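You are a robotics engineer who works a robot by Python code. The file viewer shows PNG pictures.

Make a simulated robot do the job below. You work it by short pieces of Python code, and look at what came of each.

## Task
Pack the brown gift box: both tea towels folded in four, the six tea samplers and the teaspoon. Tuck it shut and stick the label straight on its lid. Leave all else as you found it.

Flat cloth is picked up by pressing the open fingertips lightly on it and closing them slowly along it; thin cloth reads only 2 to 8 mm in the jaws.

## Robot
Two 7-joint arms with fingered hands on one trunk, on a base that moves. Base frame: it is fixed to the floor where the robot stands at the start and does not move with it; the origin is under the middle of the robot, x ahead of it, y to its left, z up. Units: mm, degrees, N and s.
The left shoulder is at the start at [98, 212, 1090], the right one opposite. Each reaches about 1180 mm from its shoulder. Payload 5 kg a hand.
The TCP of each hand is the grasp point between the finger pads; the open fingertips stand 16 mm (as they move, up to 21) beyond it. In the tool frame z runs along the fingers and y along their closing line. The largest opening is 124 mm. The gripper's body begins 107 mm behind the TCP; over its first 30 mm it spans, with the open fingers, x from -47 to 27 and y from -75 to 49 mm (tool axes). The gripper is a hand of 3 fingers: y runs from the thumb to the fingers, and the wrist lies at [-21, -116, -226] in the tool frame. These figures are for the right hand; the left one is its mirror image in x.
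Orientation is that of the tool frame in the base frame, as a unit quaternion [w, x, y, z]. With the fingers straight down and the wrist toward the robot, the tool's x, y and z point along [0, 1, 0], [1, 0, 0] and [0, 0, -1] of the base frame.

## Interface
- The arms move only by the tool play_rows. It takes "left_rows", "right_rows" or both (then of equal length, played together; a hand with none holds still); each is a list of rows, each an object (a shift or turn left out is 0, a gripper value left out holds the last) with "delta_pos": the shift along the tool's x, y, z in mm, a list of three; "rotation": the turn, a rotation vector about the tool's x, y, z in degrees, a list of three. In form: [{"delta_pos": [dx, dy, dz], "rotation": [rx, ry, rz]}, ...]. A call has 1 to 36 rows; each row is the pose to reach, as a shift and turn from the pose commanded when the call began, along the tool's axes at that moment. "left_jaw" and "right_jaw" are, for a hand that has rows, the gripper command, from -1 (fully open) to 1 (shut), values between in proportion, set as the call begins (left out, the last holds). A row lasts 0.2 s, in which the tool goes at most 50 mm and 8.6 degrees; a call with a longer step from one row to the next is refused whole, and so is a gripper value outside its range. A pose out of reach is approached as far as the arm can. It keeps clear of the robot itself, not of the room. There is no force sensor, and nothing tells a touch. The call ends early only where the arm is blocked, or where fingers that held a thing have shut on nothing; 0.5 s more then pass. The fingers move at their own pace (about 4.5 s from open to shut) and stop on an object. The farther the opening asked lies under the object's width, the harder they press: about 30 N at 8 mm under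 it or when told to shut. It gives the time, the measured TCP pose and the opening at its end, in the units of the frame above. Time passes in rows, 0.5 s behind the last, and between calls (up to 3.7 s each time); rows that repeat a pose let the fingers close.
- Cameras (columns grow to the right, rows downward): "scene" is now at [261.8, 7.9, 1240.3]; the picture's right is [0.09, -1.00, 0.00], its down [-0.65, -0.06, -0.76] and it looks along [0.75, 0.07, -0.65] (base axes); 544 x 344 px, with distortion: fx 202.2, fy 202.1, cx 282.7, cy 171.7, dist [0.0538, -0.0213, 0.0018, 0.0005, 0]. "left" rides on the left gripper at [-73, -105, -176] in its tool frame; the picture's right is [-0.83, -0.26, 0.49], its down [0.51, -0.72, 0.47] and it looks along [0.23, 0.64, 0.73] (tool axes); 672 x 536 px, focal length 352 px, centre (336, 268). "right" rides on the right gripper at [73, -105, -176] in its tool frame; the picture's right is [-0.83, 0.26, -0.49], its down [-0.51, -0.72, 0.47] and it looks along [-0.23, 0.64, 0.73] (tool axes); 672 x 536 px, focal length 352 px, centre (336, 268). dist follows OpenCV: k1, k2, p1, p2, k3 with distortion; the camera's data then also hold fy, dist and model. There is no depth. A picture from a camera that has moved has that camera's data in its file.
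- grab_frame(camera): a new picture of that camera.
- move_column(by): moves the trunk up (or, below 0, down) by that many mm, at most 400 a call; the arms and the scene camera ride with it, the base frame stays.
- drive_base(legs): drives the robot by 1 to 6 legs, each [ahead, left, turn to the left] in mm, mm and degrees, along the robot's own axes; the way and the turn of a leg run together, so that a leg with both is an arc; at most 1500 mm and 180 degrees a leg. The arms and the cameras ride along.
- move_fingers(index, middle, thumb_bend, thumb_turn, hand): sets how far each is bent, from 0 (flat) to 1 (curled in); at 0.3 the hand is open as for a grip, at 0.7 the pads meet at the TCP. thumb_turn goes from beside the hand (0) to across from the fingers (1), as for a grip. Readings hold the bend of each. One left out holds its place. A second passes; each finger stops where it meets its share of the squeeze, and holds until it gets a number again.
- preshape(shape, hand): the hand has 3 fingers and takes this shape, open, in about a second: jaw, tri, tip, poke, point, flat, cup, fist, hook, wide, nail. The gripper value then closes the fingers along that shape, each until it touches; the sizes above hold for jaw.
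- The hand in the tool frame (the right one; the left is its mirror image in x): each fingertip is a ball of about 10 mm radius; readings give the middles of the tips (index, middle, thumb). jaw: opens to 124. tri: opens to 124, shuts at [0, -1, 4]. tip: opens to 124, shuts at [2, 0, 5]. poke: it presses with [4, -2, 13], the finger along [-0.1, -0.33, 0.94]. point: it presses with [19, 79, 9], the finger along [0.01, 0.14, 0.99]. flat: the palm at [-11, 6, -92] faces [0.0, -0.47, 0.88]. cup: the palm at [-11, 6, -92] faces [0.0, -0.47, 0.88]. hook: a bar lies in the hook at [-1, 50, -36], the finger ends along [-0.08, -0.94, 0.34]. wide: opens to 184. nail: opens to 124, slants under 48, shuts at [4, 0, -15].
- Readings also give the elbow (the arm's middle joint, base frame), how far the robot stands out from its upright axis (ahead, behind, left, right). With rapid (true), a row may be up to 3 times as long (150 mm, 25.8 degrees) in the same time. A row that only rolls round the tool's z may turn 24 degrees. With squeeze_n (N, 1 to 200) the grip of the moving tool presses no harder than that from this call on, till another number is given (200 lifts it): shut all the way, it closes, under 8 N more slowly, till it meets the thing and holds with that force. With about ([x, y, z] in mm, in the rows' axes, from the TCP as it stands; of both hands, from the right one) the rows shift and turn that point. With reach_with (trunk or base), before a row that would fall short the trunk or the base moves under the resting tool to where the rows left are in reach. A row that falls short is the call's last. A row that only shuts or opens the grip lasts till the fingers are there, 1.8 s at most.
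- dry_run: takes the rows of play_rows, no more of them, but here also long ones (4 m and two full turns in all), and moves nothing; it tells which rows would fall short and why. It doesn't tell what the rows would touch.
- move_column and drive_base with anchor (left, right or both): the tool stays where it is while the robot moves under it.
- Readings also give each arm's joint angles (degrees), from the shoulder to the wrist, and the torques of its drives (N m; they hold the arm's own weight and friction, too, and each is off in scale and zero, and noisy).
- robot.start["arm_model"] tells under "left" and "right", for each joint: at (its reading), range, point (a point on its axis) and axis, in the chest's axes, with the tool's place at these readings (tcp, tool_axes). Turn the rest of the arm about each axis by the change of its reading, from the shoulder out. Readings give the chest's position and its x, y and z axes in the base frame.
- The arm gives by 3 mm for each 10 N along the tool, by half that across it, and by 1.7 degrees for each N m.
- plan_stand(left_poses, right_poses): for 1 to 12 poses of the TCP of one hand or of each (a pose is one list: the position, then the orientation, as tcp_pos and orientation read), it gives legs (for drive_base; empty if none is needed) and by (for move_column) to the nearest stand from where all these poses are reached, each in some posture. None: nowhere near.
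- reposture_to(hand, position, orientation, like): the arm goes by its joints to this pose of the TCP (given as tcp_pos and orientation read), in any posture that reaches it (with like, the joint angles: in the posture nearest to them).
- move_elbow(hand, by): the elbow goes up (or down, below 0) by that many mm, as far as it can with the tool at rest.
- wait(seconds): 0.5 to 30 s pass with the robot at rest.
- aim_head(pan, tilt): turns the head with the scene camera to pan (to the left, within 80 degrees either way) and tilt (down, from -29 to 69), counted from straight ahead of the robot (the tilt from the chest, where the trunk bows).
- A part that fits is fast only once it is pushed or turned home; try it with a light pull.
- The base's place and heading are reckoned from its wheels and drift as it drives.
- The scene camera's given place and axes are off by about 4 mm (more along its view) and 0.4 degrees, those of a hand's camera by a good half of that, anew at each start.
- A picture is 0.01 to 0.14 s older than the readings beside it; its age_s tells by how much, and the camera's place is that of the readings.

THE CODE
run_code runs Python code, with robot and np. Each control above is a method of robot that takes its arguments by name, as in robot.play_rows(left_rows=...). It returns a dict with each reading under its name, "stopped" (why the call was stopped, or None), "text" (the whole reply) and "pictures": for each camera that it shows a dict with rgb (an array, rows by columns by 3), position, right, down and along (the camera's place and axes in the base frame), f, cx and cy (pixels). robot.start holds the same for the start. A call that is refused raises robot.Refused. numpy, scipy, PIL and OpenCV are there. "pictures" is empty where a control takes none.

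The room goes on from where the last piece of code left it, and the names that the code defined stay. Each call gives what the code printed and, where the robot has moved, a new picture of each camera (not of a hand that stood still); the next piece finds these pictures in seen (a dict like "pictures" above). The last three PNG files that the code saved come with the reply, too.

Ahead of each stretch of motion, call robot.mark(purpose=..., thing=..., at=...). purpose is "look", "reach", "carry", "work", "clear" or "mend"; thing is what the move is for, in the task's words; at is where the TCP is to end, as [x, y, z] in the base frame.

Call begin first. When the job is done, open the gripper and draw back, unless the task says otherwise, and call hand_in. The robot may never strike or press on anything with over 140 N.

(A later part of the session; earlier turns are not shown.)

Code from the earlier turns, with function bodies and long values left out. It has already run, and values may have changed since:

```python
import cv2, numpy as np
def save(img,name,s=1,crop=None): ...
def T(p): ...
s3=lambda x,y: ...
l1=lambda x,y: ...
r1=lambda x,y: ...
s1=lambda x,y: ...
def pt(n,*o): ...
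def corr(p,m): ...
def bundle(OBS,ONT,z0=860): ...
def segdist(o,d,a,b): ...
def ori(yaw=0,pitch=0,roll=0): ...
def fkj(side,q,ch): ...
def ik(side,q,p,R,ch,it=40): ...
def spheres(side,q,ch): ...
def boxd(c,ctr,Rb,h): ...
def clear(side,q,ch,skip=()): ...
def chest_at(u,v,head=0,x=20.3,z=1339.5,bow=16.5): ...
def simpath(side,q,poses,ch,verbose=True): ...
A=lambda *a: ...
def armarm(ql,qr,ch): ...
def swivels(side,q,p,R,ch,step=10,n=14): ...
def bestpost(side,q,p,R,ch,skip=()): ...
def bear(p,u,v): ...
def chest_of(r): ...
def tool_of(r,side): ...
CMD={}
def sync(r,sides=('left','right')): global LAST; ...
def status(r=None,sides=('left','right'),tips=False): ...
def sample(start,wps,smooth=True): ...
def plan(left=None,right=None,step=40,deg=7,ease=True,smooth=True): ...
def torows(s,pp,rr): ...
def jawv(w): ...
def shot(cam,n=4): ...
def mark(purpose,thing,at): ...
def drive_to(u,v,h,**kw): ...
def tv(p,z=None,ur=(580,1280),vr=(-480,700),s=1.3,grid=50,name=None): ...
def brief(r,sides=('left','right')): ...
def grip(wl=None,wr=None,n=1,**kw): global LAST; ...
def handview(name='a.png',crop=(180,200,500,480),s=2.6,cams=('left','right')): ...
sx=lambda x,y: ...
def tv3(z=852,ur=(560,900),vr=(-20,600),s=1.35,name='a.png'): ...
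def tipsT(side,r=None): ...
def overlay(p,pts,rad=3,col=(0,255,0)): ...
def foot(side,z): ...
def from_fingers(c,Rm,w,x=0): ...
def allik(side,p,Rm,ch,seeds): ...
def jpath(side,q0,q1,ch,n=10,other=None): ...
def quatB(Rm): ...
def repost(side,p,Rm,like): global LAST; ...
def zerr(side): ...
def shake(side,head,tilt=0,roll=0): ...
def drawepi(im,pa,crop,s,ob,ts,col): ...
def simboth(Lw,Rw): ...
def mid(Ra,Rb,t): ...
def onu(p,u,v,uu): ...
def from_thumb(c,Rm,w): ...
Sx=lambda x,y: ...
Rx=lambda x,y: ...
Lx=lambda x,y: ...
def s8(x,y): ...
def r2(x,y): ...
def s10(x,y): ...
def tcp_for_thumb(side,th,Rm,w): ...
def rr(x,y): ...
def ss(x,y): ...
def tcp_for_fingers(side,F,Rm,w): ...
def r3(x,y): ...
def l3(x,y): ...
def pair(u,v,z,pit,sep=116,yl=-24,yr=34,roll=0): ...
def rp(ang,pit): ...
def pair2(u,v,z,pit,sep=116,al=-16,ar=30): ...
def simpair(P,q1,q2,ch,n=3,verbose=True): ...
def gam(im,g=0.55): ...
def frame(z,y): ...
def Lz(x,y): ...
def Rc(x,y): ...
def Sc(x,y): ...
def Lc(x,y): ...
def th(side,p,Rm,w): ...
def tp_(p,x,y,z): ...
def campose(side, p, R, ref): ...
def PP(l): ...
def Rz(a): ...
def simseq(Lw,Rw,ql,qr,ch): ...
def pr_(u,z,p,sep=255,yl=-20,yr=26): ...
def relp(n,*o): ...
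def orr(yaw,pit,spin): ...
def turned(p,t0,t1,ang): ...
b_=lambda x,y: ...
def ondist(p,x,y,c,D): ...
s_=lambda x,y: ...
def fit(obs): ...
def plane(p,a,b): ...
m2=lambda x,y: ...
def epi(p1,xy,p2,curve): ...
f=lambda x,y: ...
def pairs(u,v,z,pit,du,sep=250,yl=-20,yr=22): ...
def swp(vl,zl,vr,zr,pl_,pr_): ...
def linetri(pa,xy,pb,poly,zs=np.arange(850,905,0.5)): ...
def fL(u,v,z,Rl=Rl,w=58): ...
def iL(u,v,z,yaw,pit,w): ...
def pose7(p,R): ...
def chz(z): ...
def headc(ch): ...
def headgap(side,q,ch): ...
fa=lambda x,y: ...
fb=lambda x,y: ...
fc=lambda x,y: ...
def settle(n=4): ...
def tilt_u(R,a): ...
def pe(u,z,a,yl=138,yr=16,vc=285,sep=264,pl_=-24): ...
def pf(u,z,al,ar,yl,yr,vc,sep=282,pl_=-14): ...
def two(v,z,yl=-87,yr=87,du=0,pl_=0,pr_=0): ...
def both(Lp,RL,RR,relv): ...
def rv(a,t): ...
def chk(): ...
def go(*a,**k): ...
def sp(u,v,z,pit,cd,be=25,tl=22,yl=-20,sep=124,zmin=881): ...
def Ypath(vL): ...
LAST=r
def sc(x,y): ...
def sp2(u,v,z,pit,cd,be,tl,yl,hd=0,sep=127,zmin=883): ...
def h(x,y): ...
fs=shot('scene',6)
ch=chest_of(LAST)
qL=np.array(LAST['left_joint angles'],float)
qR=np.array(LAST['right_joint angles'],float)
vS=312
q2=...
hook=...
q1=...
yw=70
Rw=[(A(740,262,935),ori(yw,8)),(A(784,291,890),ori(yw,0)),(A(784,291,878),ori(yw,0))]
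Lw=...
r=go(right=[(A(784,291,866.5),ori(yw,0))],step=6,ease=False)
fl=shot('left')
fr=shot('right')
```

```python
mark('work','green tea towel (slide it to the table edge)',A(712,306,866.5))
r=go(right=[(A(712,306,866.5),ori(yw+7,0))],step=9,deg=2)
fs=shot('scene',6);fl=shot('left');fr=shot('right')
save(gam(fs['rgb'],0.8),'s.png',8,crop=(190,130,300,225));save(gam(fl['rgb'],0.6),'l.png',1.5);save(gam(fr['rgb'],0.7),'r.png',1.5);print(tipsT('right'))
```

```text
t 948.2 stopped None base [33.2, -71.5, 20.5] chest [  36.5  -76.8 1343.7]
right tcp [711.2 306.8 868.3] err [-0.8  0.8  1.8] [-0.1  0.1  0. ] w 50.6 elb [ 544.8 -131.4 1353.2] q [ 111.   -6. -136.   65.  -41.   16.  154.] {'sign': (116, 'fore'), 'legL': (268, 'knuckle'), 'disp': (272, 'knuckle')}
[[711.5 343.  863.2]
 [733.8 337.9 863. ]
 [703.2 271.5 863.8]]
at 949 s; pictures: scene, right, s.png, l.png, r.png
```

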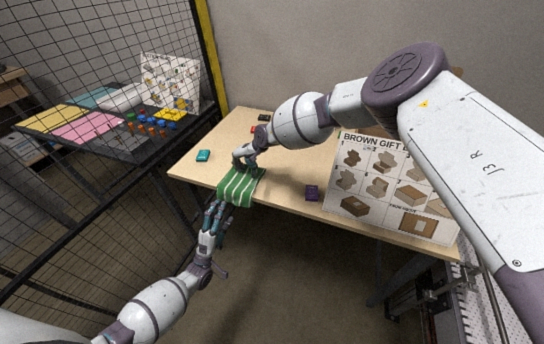

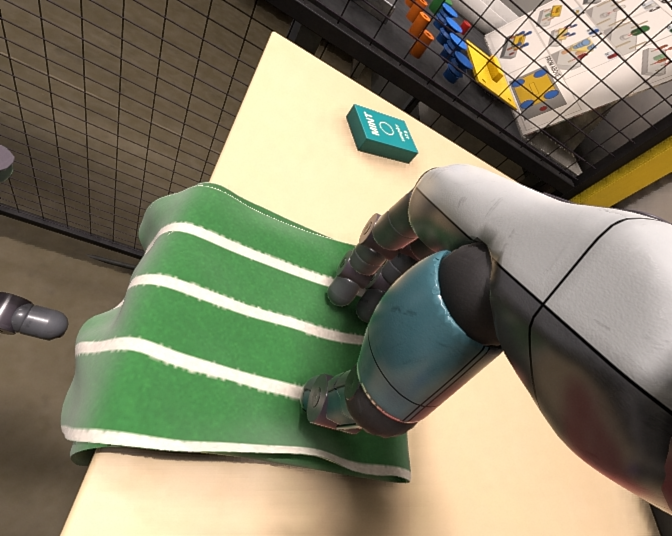

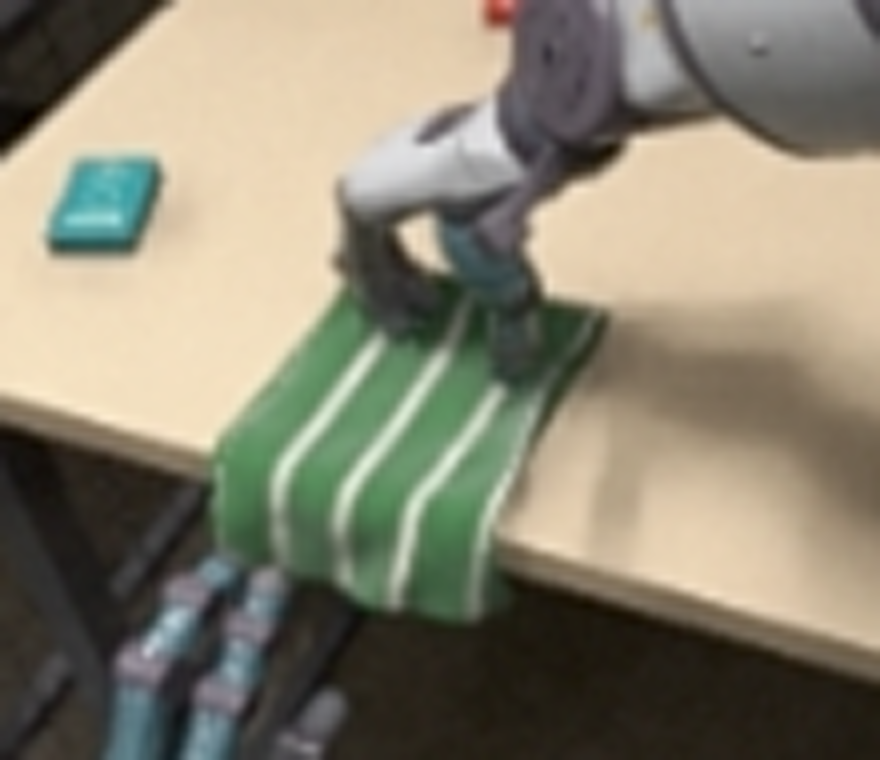

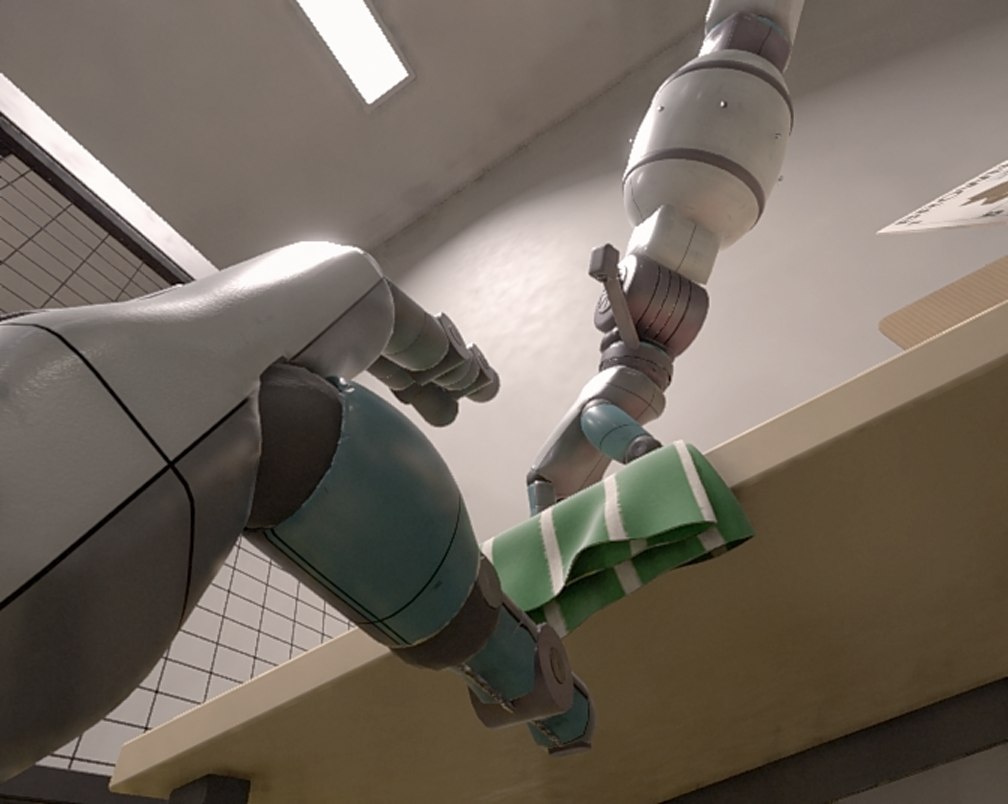

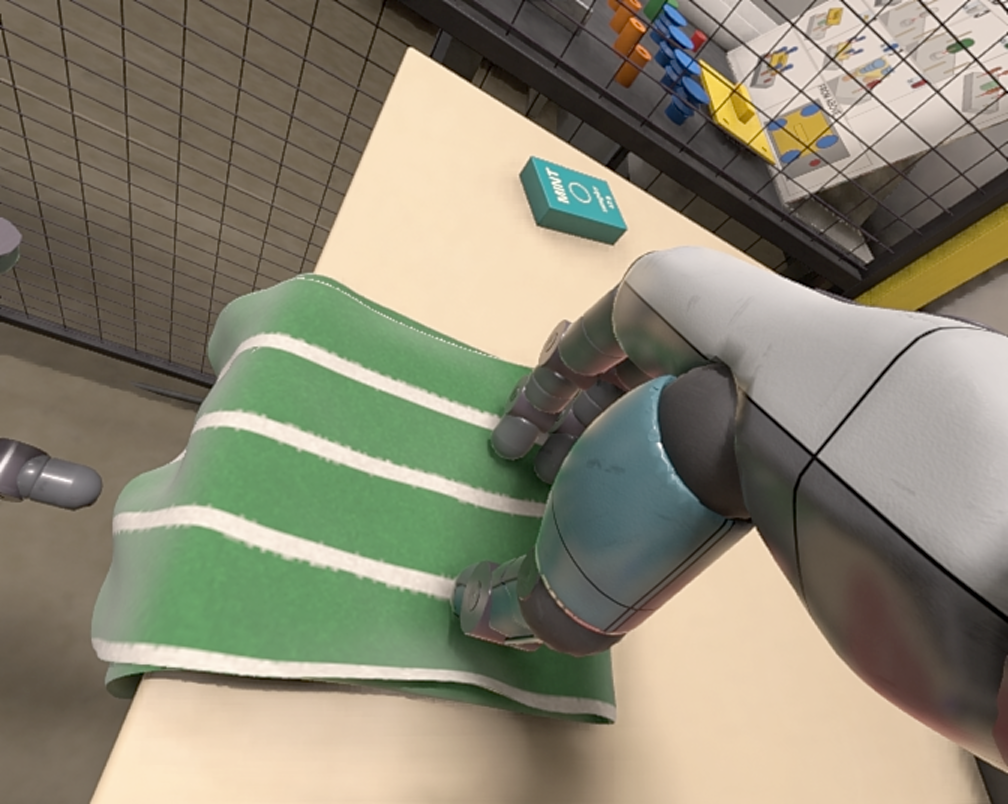

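```python
def sc(x,y): return 190+x/8,130+y/8
pt('top s2 hem',(fl,*h(560,592)),(fs,*sc(348,588)))
pt('top s3 hem',(fl,*h(617,540)),(fs,*sc(393,606)))
pt('top s4 hem',(fl,*h(710,521)),(fs,*sc(474,616)))
pt('low fold',(fl,*h(753,536)),(fs,*sc(507,604)))
for nm,xy in (('low s7',(561,636)),('low s6',(634,590)),('low s5',(716,557))): print(nm,[np.round(T(onu(fl,*h(*xy),u))) if False else np.round(onu(fl,*h(*xy),u)) for u in (580,595)])
print('edge L',np.round(tp_(fr,*h(308,273),856)),'edge R',np.round(tp_(fr,*h(142,676),853)),'far R',np.round(tp_(fr,*h(615,720),860)),'left side',np.round(tp_(fr,*h(490,357),856)))
for xy in ((275,340),(238,416),(200,512)): print(np.round(tp_(fr,*h(*xy),856)))
for xy in ((490,415),(540,510),(450,587)): print(np.round(tp_(fr,*h(*xy),856)))
```

```text
top s2 hem [580.  314.5 803.5] [0.7, 0.7]
top s3 hem [573.3 282.  811.3] [0.5, 0.5]
top s4 hem [584.  242.7 806.7] [0.2, 0.2]
low fold [599.7 230.8 801. ] [1.0, 1.0]
low s7 [array([580., 320., 786.]), array([595., 325., 793.])]
low s6 [array([580., 284., 791.]), array([595., 286., 798.])]
low s5 [array([580., 248., 789.]), array([595., 248., 797.])]
edge L [605. 398. 856.] edge R [605. 233. 853.] far R [768. 238. 860.] left side [700. 392. 856.]
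[603. 356. 856.]
[602. 318. 856.]
[603. 281. 856.]
[703. 358. 856.]
[733. 317. 856.]
[694. 275. 856.]
at 949 s; pictures: none, as the robot has not moved
```

```python
vS=314
mark('reach','green tea towel',A(582,vS,873))
H=lambda u,z,p,w: th('left',A(u,vS,z),ori(-3,p),w)
r=go(left=[H(585,745,99,122),H(624,750,99,122)],step=26,quiet=True)
r=go(left=[H(622,772,98,106),H(608,793,96,88),H(588,810,94,68),H(573,831,92,50)],wl=50,step=8,ease=False)
fs=shot('scene',4);fl=shot('left');fr=shot('right')
save(gam(fs['rgb'],0.8),'s.png',8,crop=(190,130,300,225));save(gam(fl['rgb'],0.6),'l.png',1.5);save(gam(fr['rgb'],0.7),'r.png',1.5);print(tipsT('left'))
```

```text
t 952.8 stopped None base [33.2, -71.4, 20.5] chest [  35.7  -76.8 1344. ]
left tcp [569.3 314.4 868.2] err [1.8 0.1 1.1] [-0.3  0.3 -0.2] w 50.2 elb [-41.1 405.1 947.1] q [  8.  37. -25.  88.  39.  62.  -8.] {'fence': (235, 'elbow'), 'legL': (285, 'knuckle'), 'sign': (369, 'knuckle')}
[[572.5 305.2 901.8]
 [573.3 330.4 902.2]
 [574.2 313.4 831.8]]
at 953 s; pictures: scene, left, s.png, l.png, r.png
```

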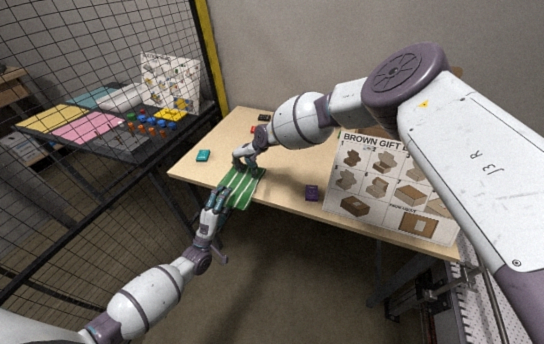

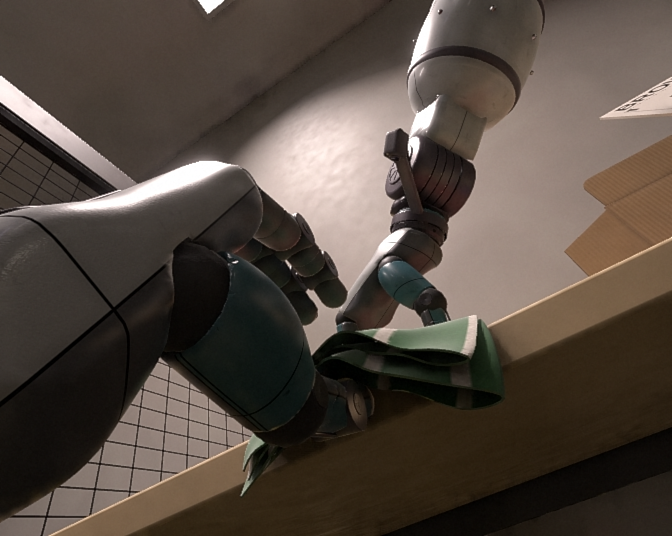

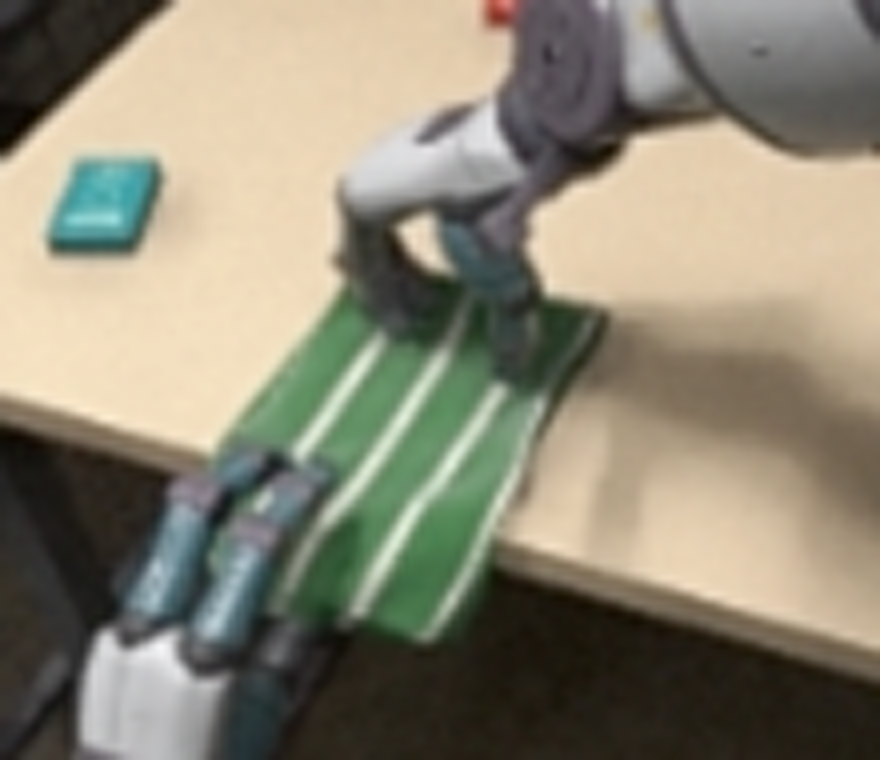

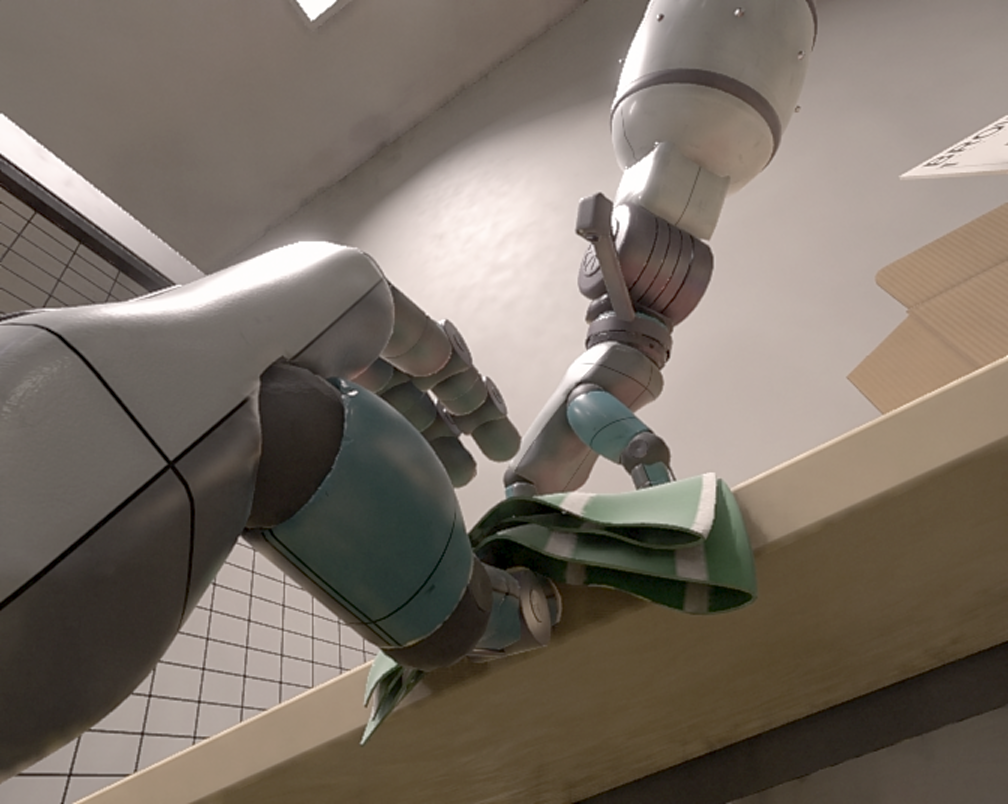

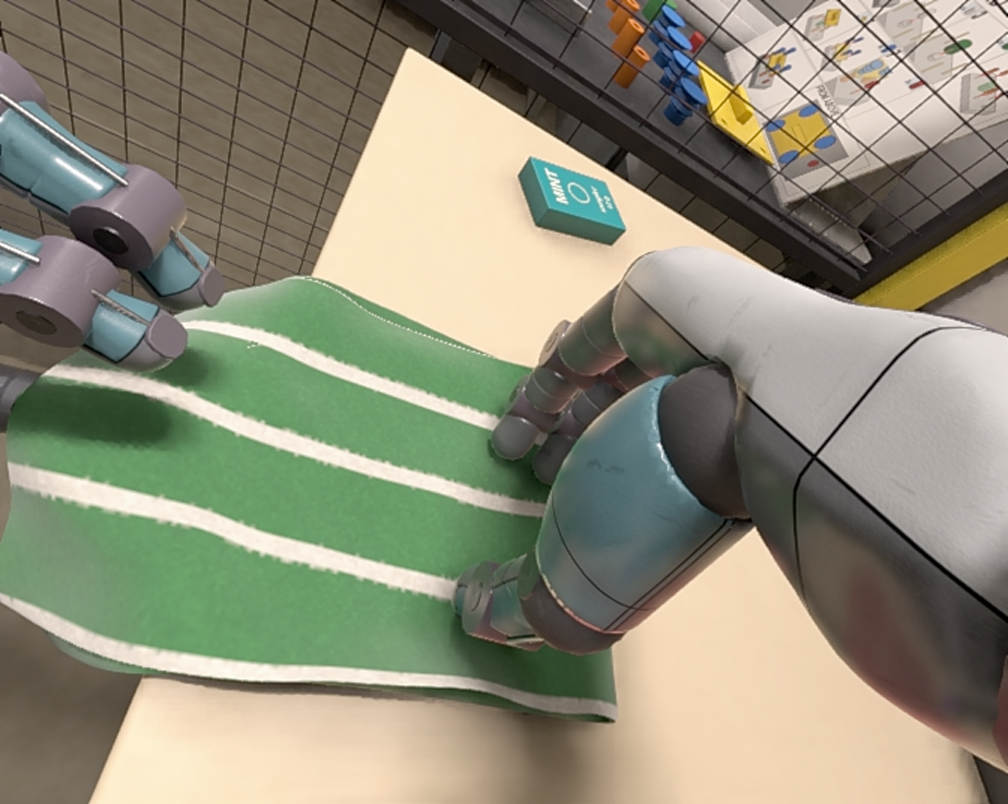

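```python
r=go(left=[H(572,846,90,37),H(580,856,88,24),H(585,861,88,10),H(585,862,88,0)],wl=0,step=3.5,ease=False,hold=3)
fs=shot('scene',4);fl=shot('left');fr=shot('right')
save(gam(fs['rgb'],0.8),'s.png',8,crop=(190,130,300,225));save(gam(fl['rgb'],0.6),'l.png',1.5);save(gam(fr['rgb'],0.7),'r.png',1.5);print(tipsT('left'))
```

```text
t 955.5 stopped None base [33.2, -71.4, 20.5] chest [  36.   -76.5 1344.1]
left tcp [583.6 314.6 874.7] err [2.4 0.4 1.3] [-0.1  0.1 -0.1] w 0.0 elb [-43.  410.9 951.2] q [  8.  38. -24.  91.  41.  56. -10.] {'fence': (229, 'elbow'), 'legL': (279, 'palm'), 'sign': (362, 'cam')}
[[589.5 306.6 879.2]
 [590.7 329.6 881.7]
 [588.5 314.4 859. ]]
at 956 s; pictures: scene, left, s.png, l.png, r.png
```

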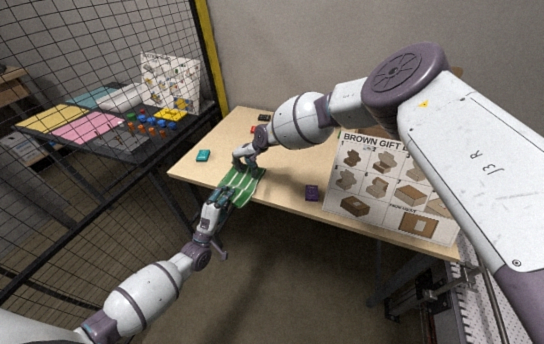

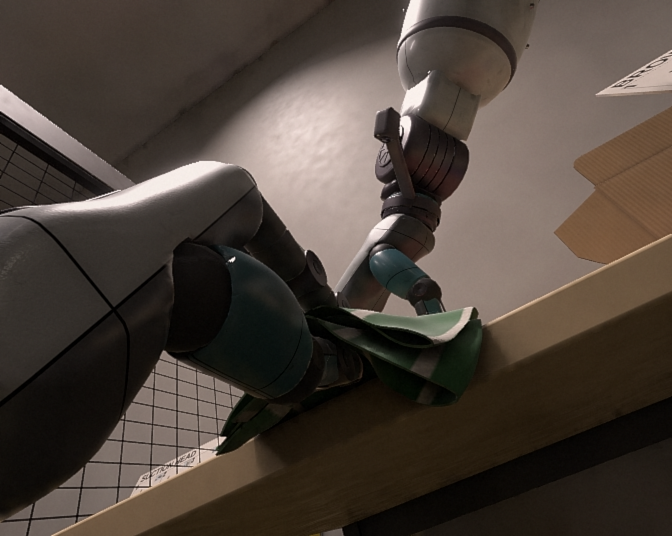

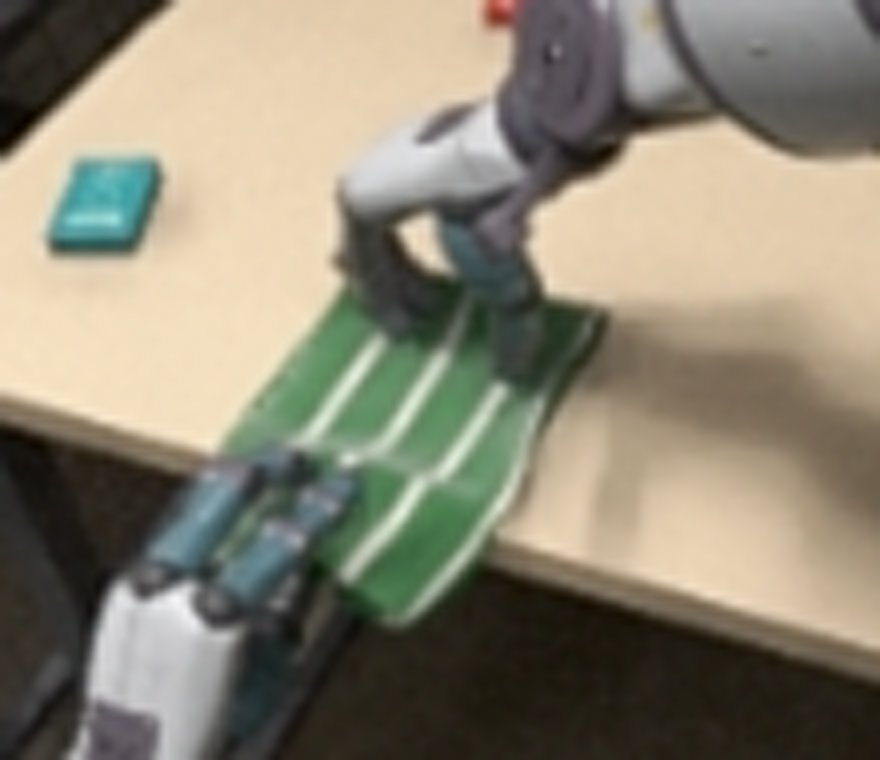

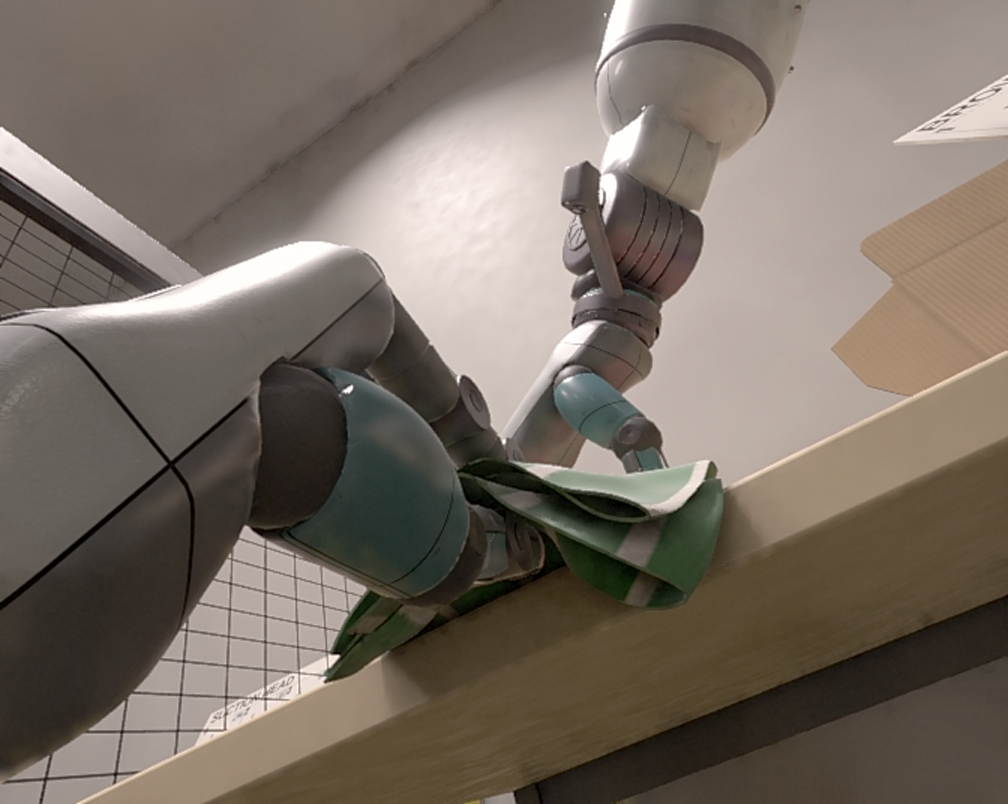

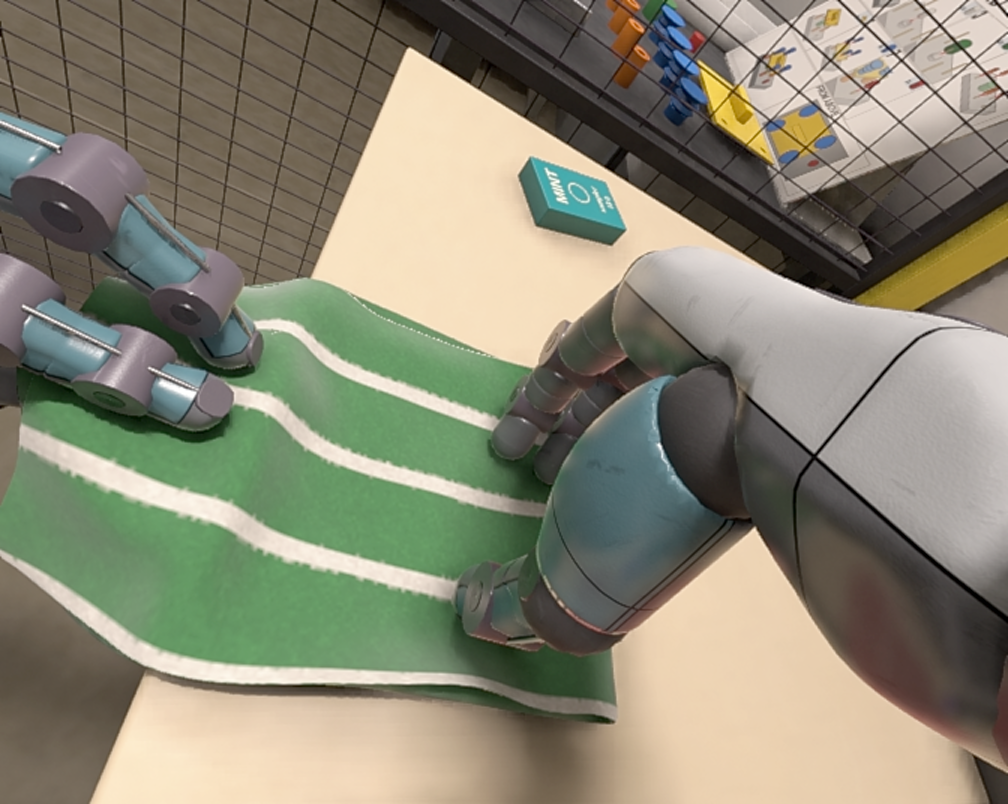

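```python
ch=chest_of(LAST)
qL=np.array(LAST['left_joint angles'],float); qR=np.array(LAST['right_joint angles'],float)
Lw=[(CMD['left'][0],CMD['left'][1]),(A(600,314,935),ori(-3,72)),(A(675,312,1020),ori(-5,42)),(A(735,295,1095),ori(-14,16)),(A(715,140,1170),ori(-58,8))]
Rw=[(A(712,300,925),ori(75,0)),(A(690,170,1040),ori(68,6)),(A(650,0,1190),ori(62,12)),(A(615,-280,1265),ori(62,14)),(A(622,-630,1268),ori(65,11))]
q1,q2=simpair(list(zip(Lw,Rw)),qL,qR,ch,n=6)
d=A(275*np.cos(np.radians(9)),275*np.sin(np.radians(9)),0)
for t in (0,.5,1):
    c2=(ch[0]+d*t,ch[1]); print(t,np.round(fkj('right',q2,c2)[0]),np.round(fkj('right',q2,c2)[2][3]),clear('right',q2,c2),np.round(fkj('left',q1,c2)[0]),np.round(fkj('left',q1,c2)[2][3]),clear('left',q1,c2))
```

```text
[647. 307. 899.] err 0 gap 163 L [  8  38 -24  91  41  56 -10] R [ 118   -6 -137   71  -40   15  159] {}
[645. 242. 988.] err 0 gap 181 L [  2  40 -13 109  55  27 -22] R [ 137    7 -145   98  -38    0  165] {}
[ 662.  156. 1105.] err 0 gap 206 L [ 21  11  12 120  38 -51 -21] R [ 155   33 -146  120   87   -6   35] {}
[ 675.    8. 1180.] err 0 gap 327 L [ 47  19   1 108  37 -87 -10] R [ 167   82 -139  123  118  -47  -20] {}
[ 668. -245. 1219.] err 0 gap 497 L [  63   15  -10   99   62 -105  -28] R [ 169   98 -129   89  124  -88  -55] {}
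0 [ 622. -630. 1268.] [ 168. -753. 1294.] {'sign': (289, 'knuckle'), 'conv': (429, 'elbow'), 'flaps': (462, 'knuckle')} [ 715.  140. 1170.] [ 360.  314. 1050.] {'sign': (202, 'knuckle'), 'table': (231, 'elbow'), 'fence': (326, 'elbow')}
0.5 [ 758. -608. 1268.] [ 304. -732. 1294.] {'sign': (240, 'knuckle'), 'flaps': (340, 'knuckle'), 'lid': (354, 'knuckle')} [ 851.  162. 1170.] [ 496.  335. 1050.] {'table': (143, 'elbow'), 'sign': (224, 'knuckle'), 'flaps': (240, 'knuckle')}
1 [ 894. -587. 1268.] [ 440. -710. 1294.] {'flaps': (232, 'knuckle'), 'lid': (243, 'knuckle'), 'sign': (254, 'knuckle')} [ 987.  183. 1170.] [ 632.  357. 1050.] {'table': (115, 'elbow'), 'flaps': (176, 'knuckle'), 'legL': (242, 'elbow')}
at 956 s; pictures: none, as the robot has not moved
```

```python
go(left=Lw,right=Rw,step=36,deg=6,dry=True)
mark('carry','green tea towel',A(715,140,1170))
r=go(left=Lw,right=Rw,step=36,deg=6)
fs=shot('scene',6);fl=shot('left');fr=shot('right')
save(gam(fs['rgb'],0.8),'s.png',2.5);save(gam(fl['rgb'],0.7),'l.png',1.5);save(gam(fr['rgb'],0.7),'r.png',1.5)
```

```text
32 rows: every row is in reach
t 964.3 stopped None base [33.2, -71.4, 20.5] chest [  36.4  -76.3 1343.9]
left tcp [ 717.4  139.5 1170.1] err [ 2.4 -0.5  0.1] [ 0.1  0.1 -0.2] w 0.0 elb [ 352.5  353.9 1067.9] q [ 65.  21. -16.  99.  68. -99. -26.] {'sign': (201, 'knuckle'), 'fence': (286, 'elbow'), 'flaps': (344, 'knuckle')}
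right tcp [ 624.9 -630.2 1266.9] err [ 2.9 -0.2 -1.1] [0.3 0.2 0.3] w 49.9 elb [ 161.5 -756.5 1320.9] q [ 144.   96. -108.   88.  128.  -85.  -58.] {'sign': (287, 'knuckle'), 'conv': (455, 'elbow'), 'flaps': (459, 'knuckle')}
at 965 s; pictures: scene, right, left, s.png, l.png, r.png
```

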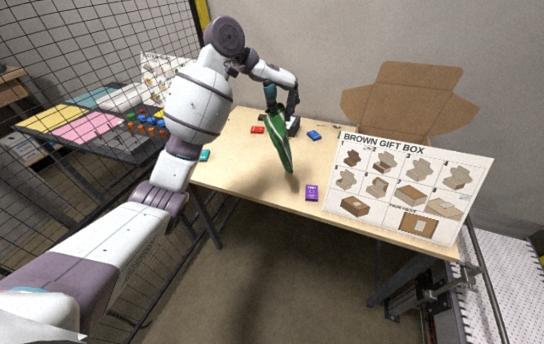

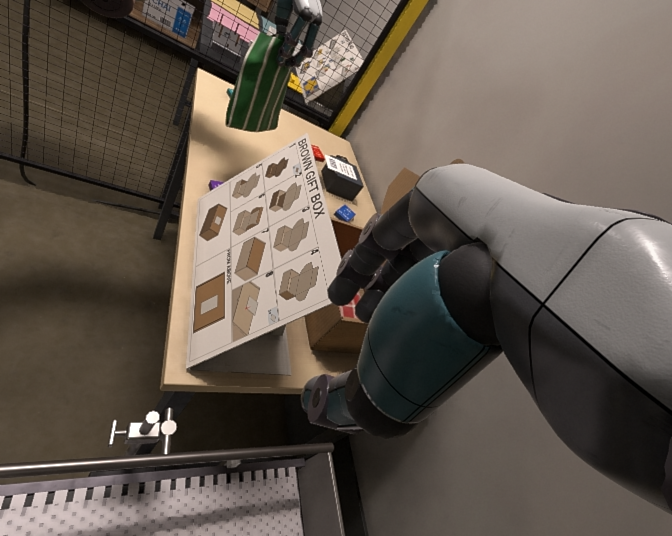

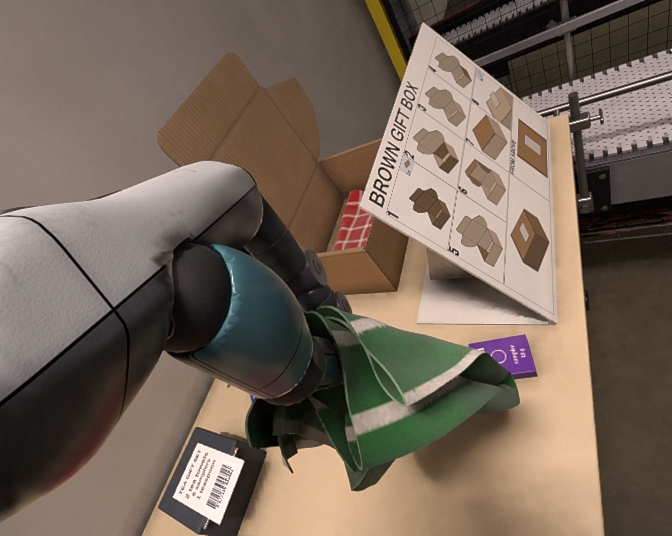

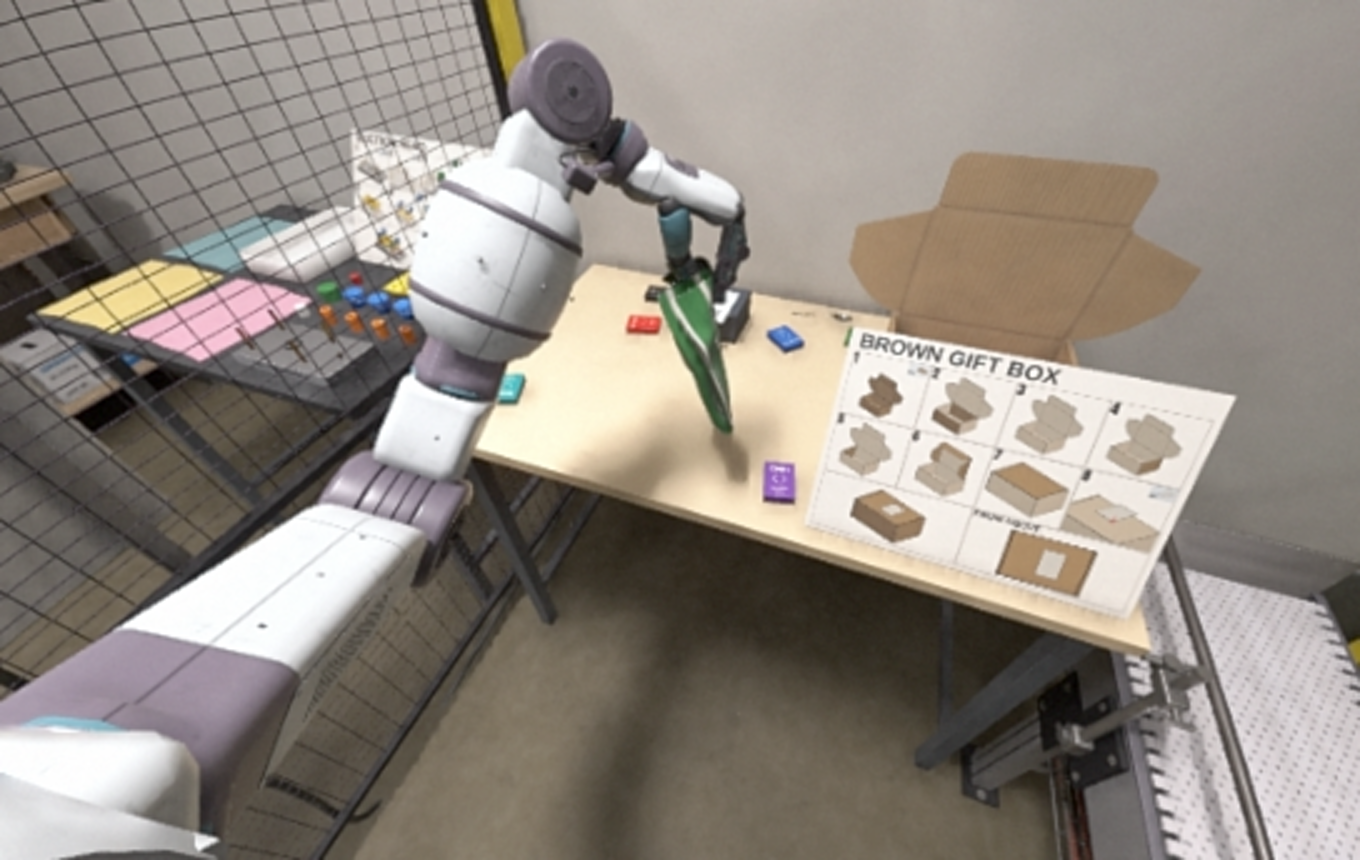

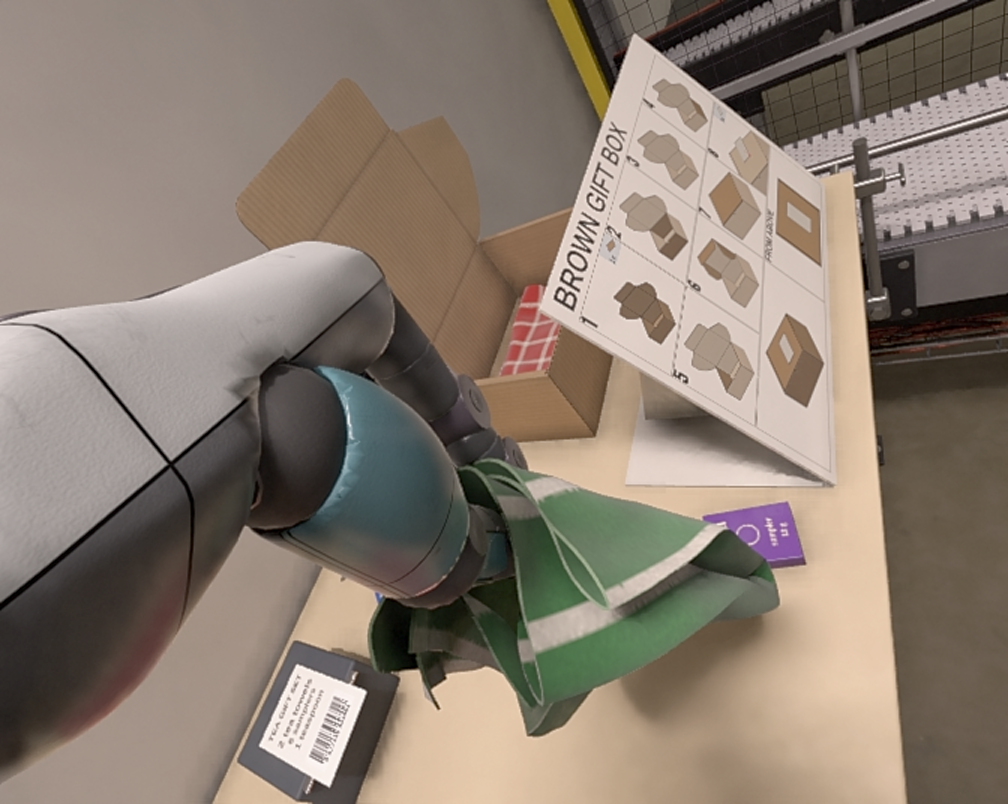

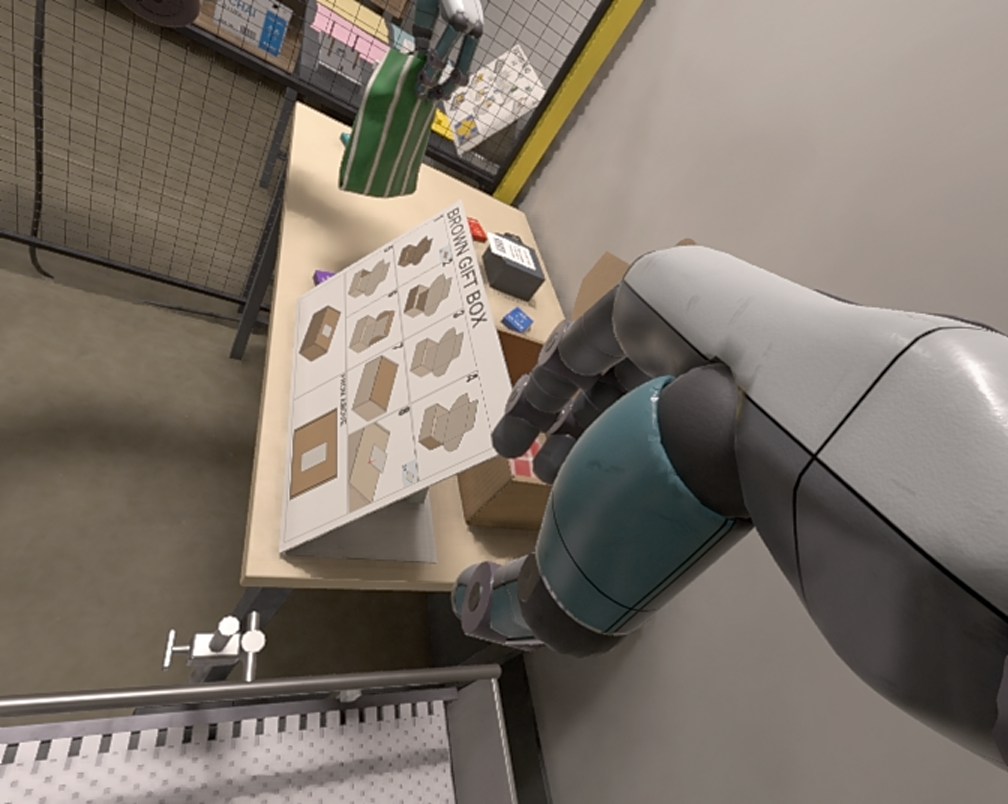

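```python
mark('carry','green tea towel',A(987,183,1170))
r=robot.drive_base(legs=[[275,0,0]]); LAST=r; sync(r); status(r)
ch=chest_of(LAST)
qL=np.array(LAST['left_joint angles'],float); qR=np.array(LAST['right_joint angles'],float)
fs=shot('scene',6);fl=shot('left');fr=shot('right')
save(gam(fs['rgb'],0.8),'s.png',2.5);save(gam(fl['rgb'],0.7),'l.png',1.5);save(gam(fr['rgb'],0.7),'r.png',1.5)
```

```text
t 967.3 stopped None base [297.3, 28.3, 21.2] chest [ 312.3  -30.5 1344.1]
left tcp [ 992.5  188.1 1170.4] err [0. 0. 0.] [0. 0. 0.] w 0.0 elb [ 626.3  400.2 1068. ] q [ 65.  21. -16.  99.  68. -99. -26.] {'flaps': (178, 'knuckle'), 'legL': (225, 'elbow'), 'fence': (239, 'elbow')}
right tcp [ 903.3 -581.8 1267.2] err [0. 0. 0.] [0. 0. 0.] w 49.9 elb [ 440.2 -710.  1321.1] q [ 144.   96. -108.   88.  128.  -85.  -58.] {'flaps': (224, 'knuckle'), 'lid': (232, 'knuckle'), 'sign': (256, 'knuckle')}
at 968 s; pictures: scene, right, left, s.png, l.png, r.png
```

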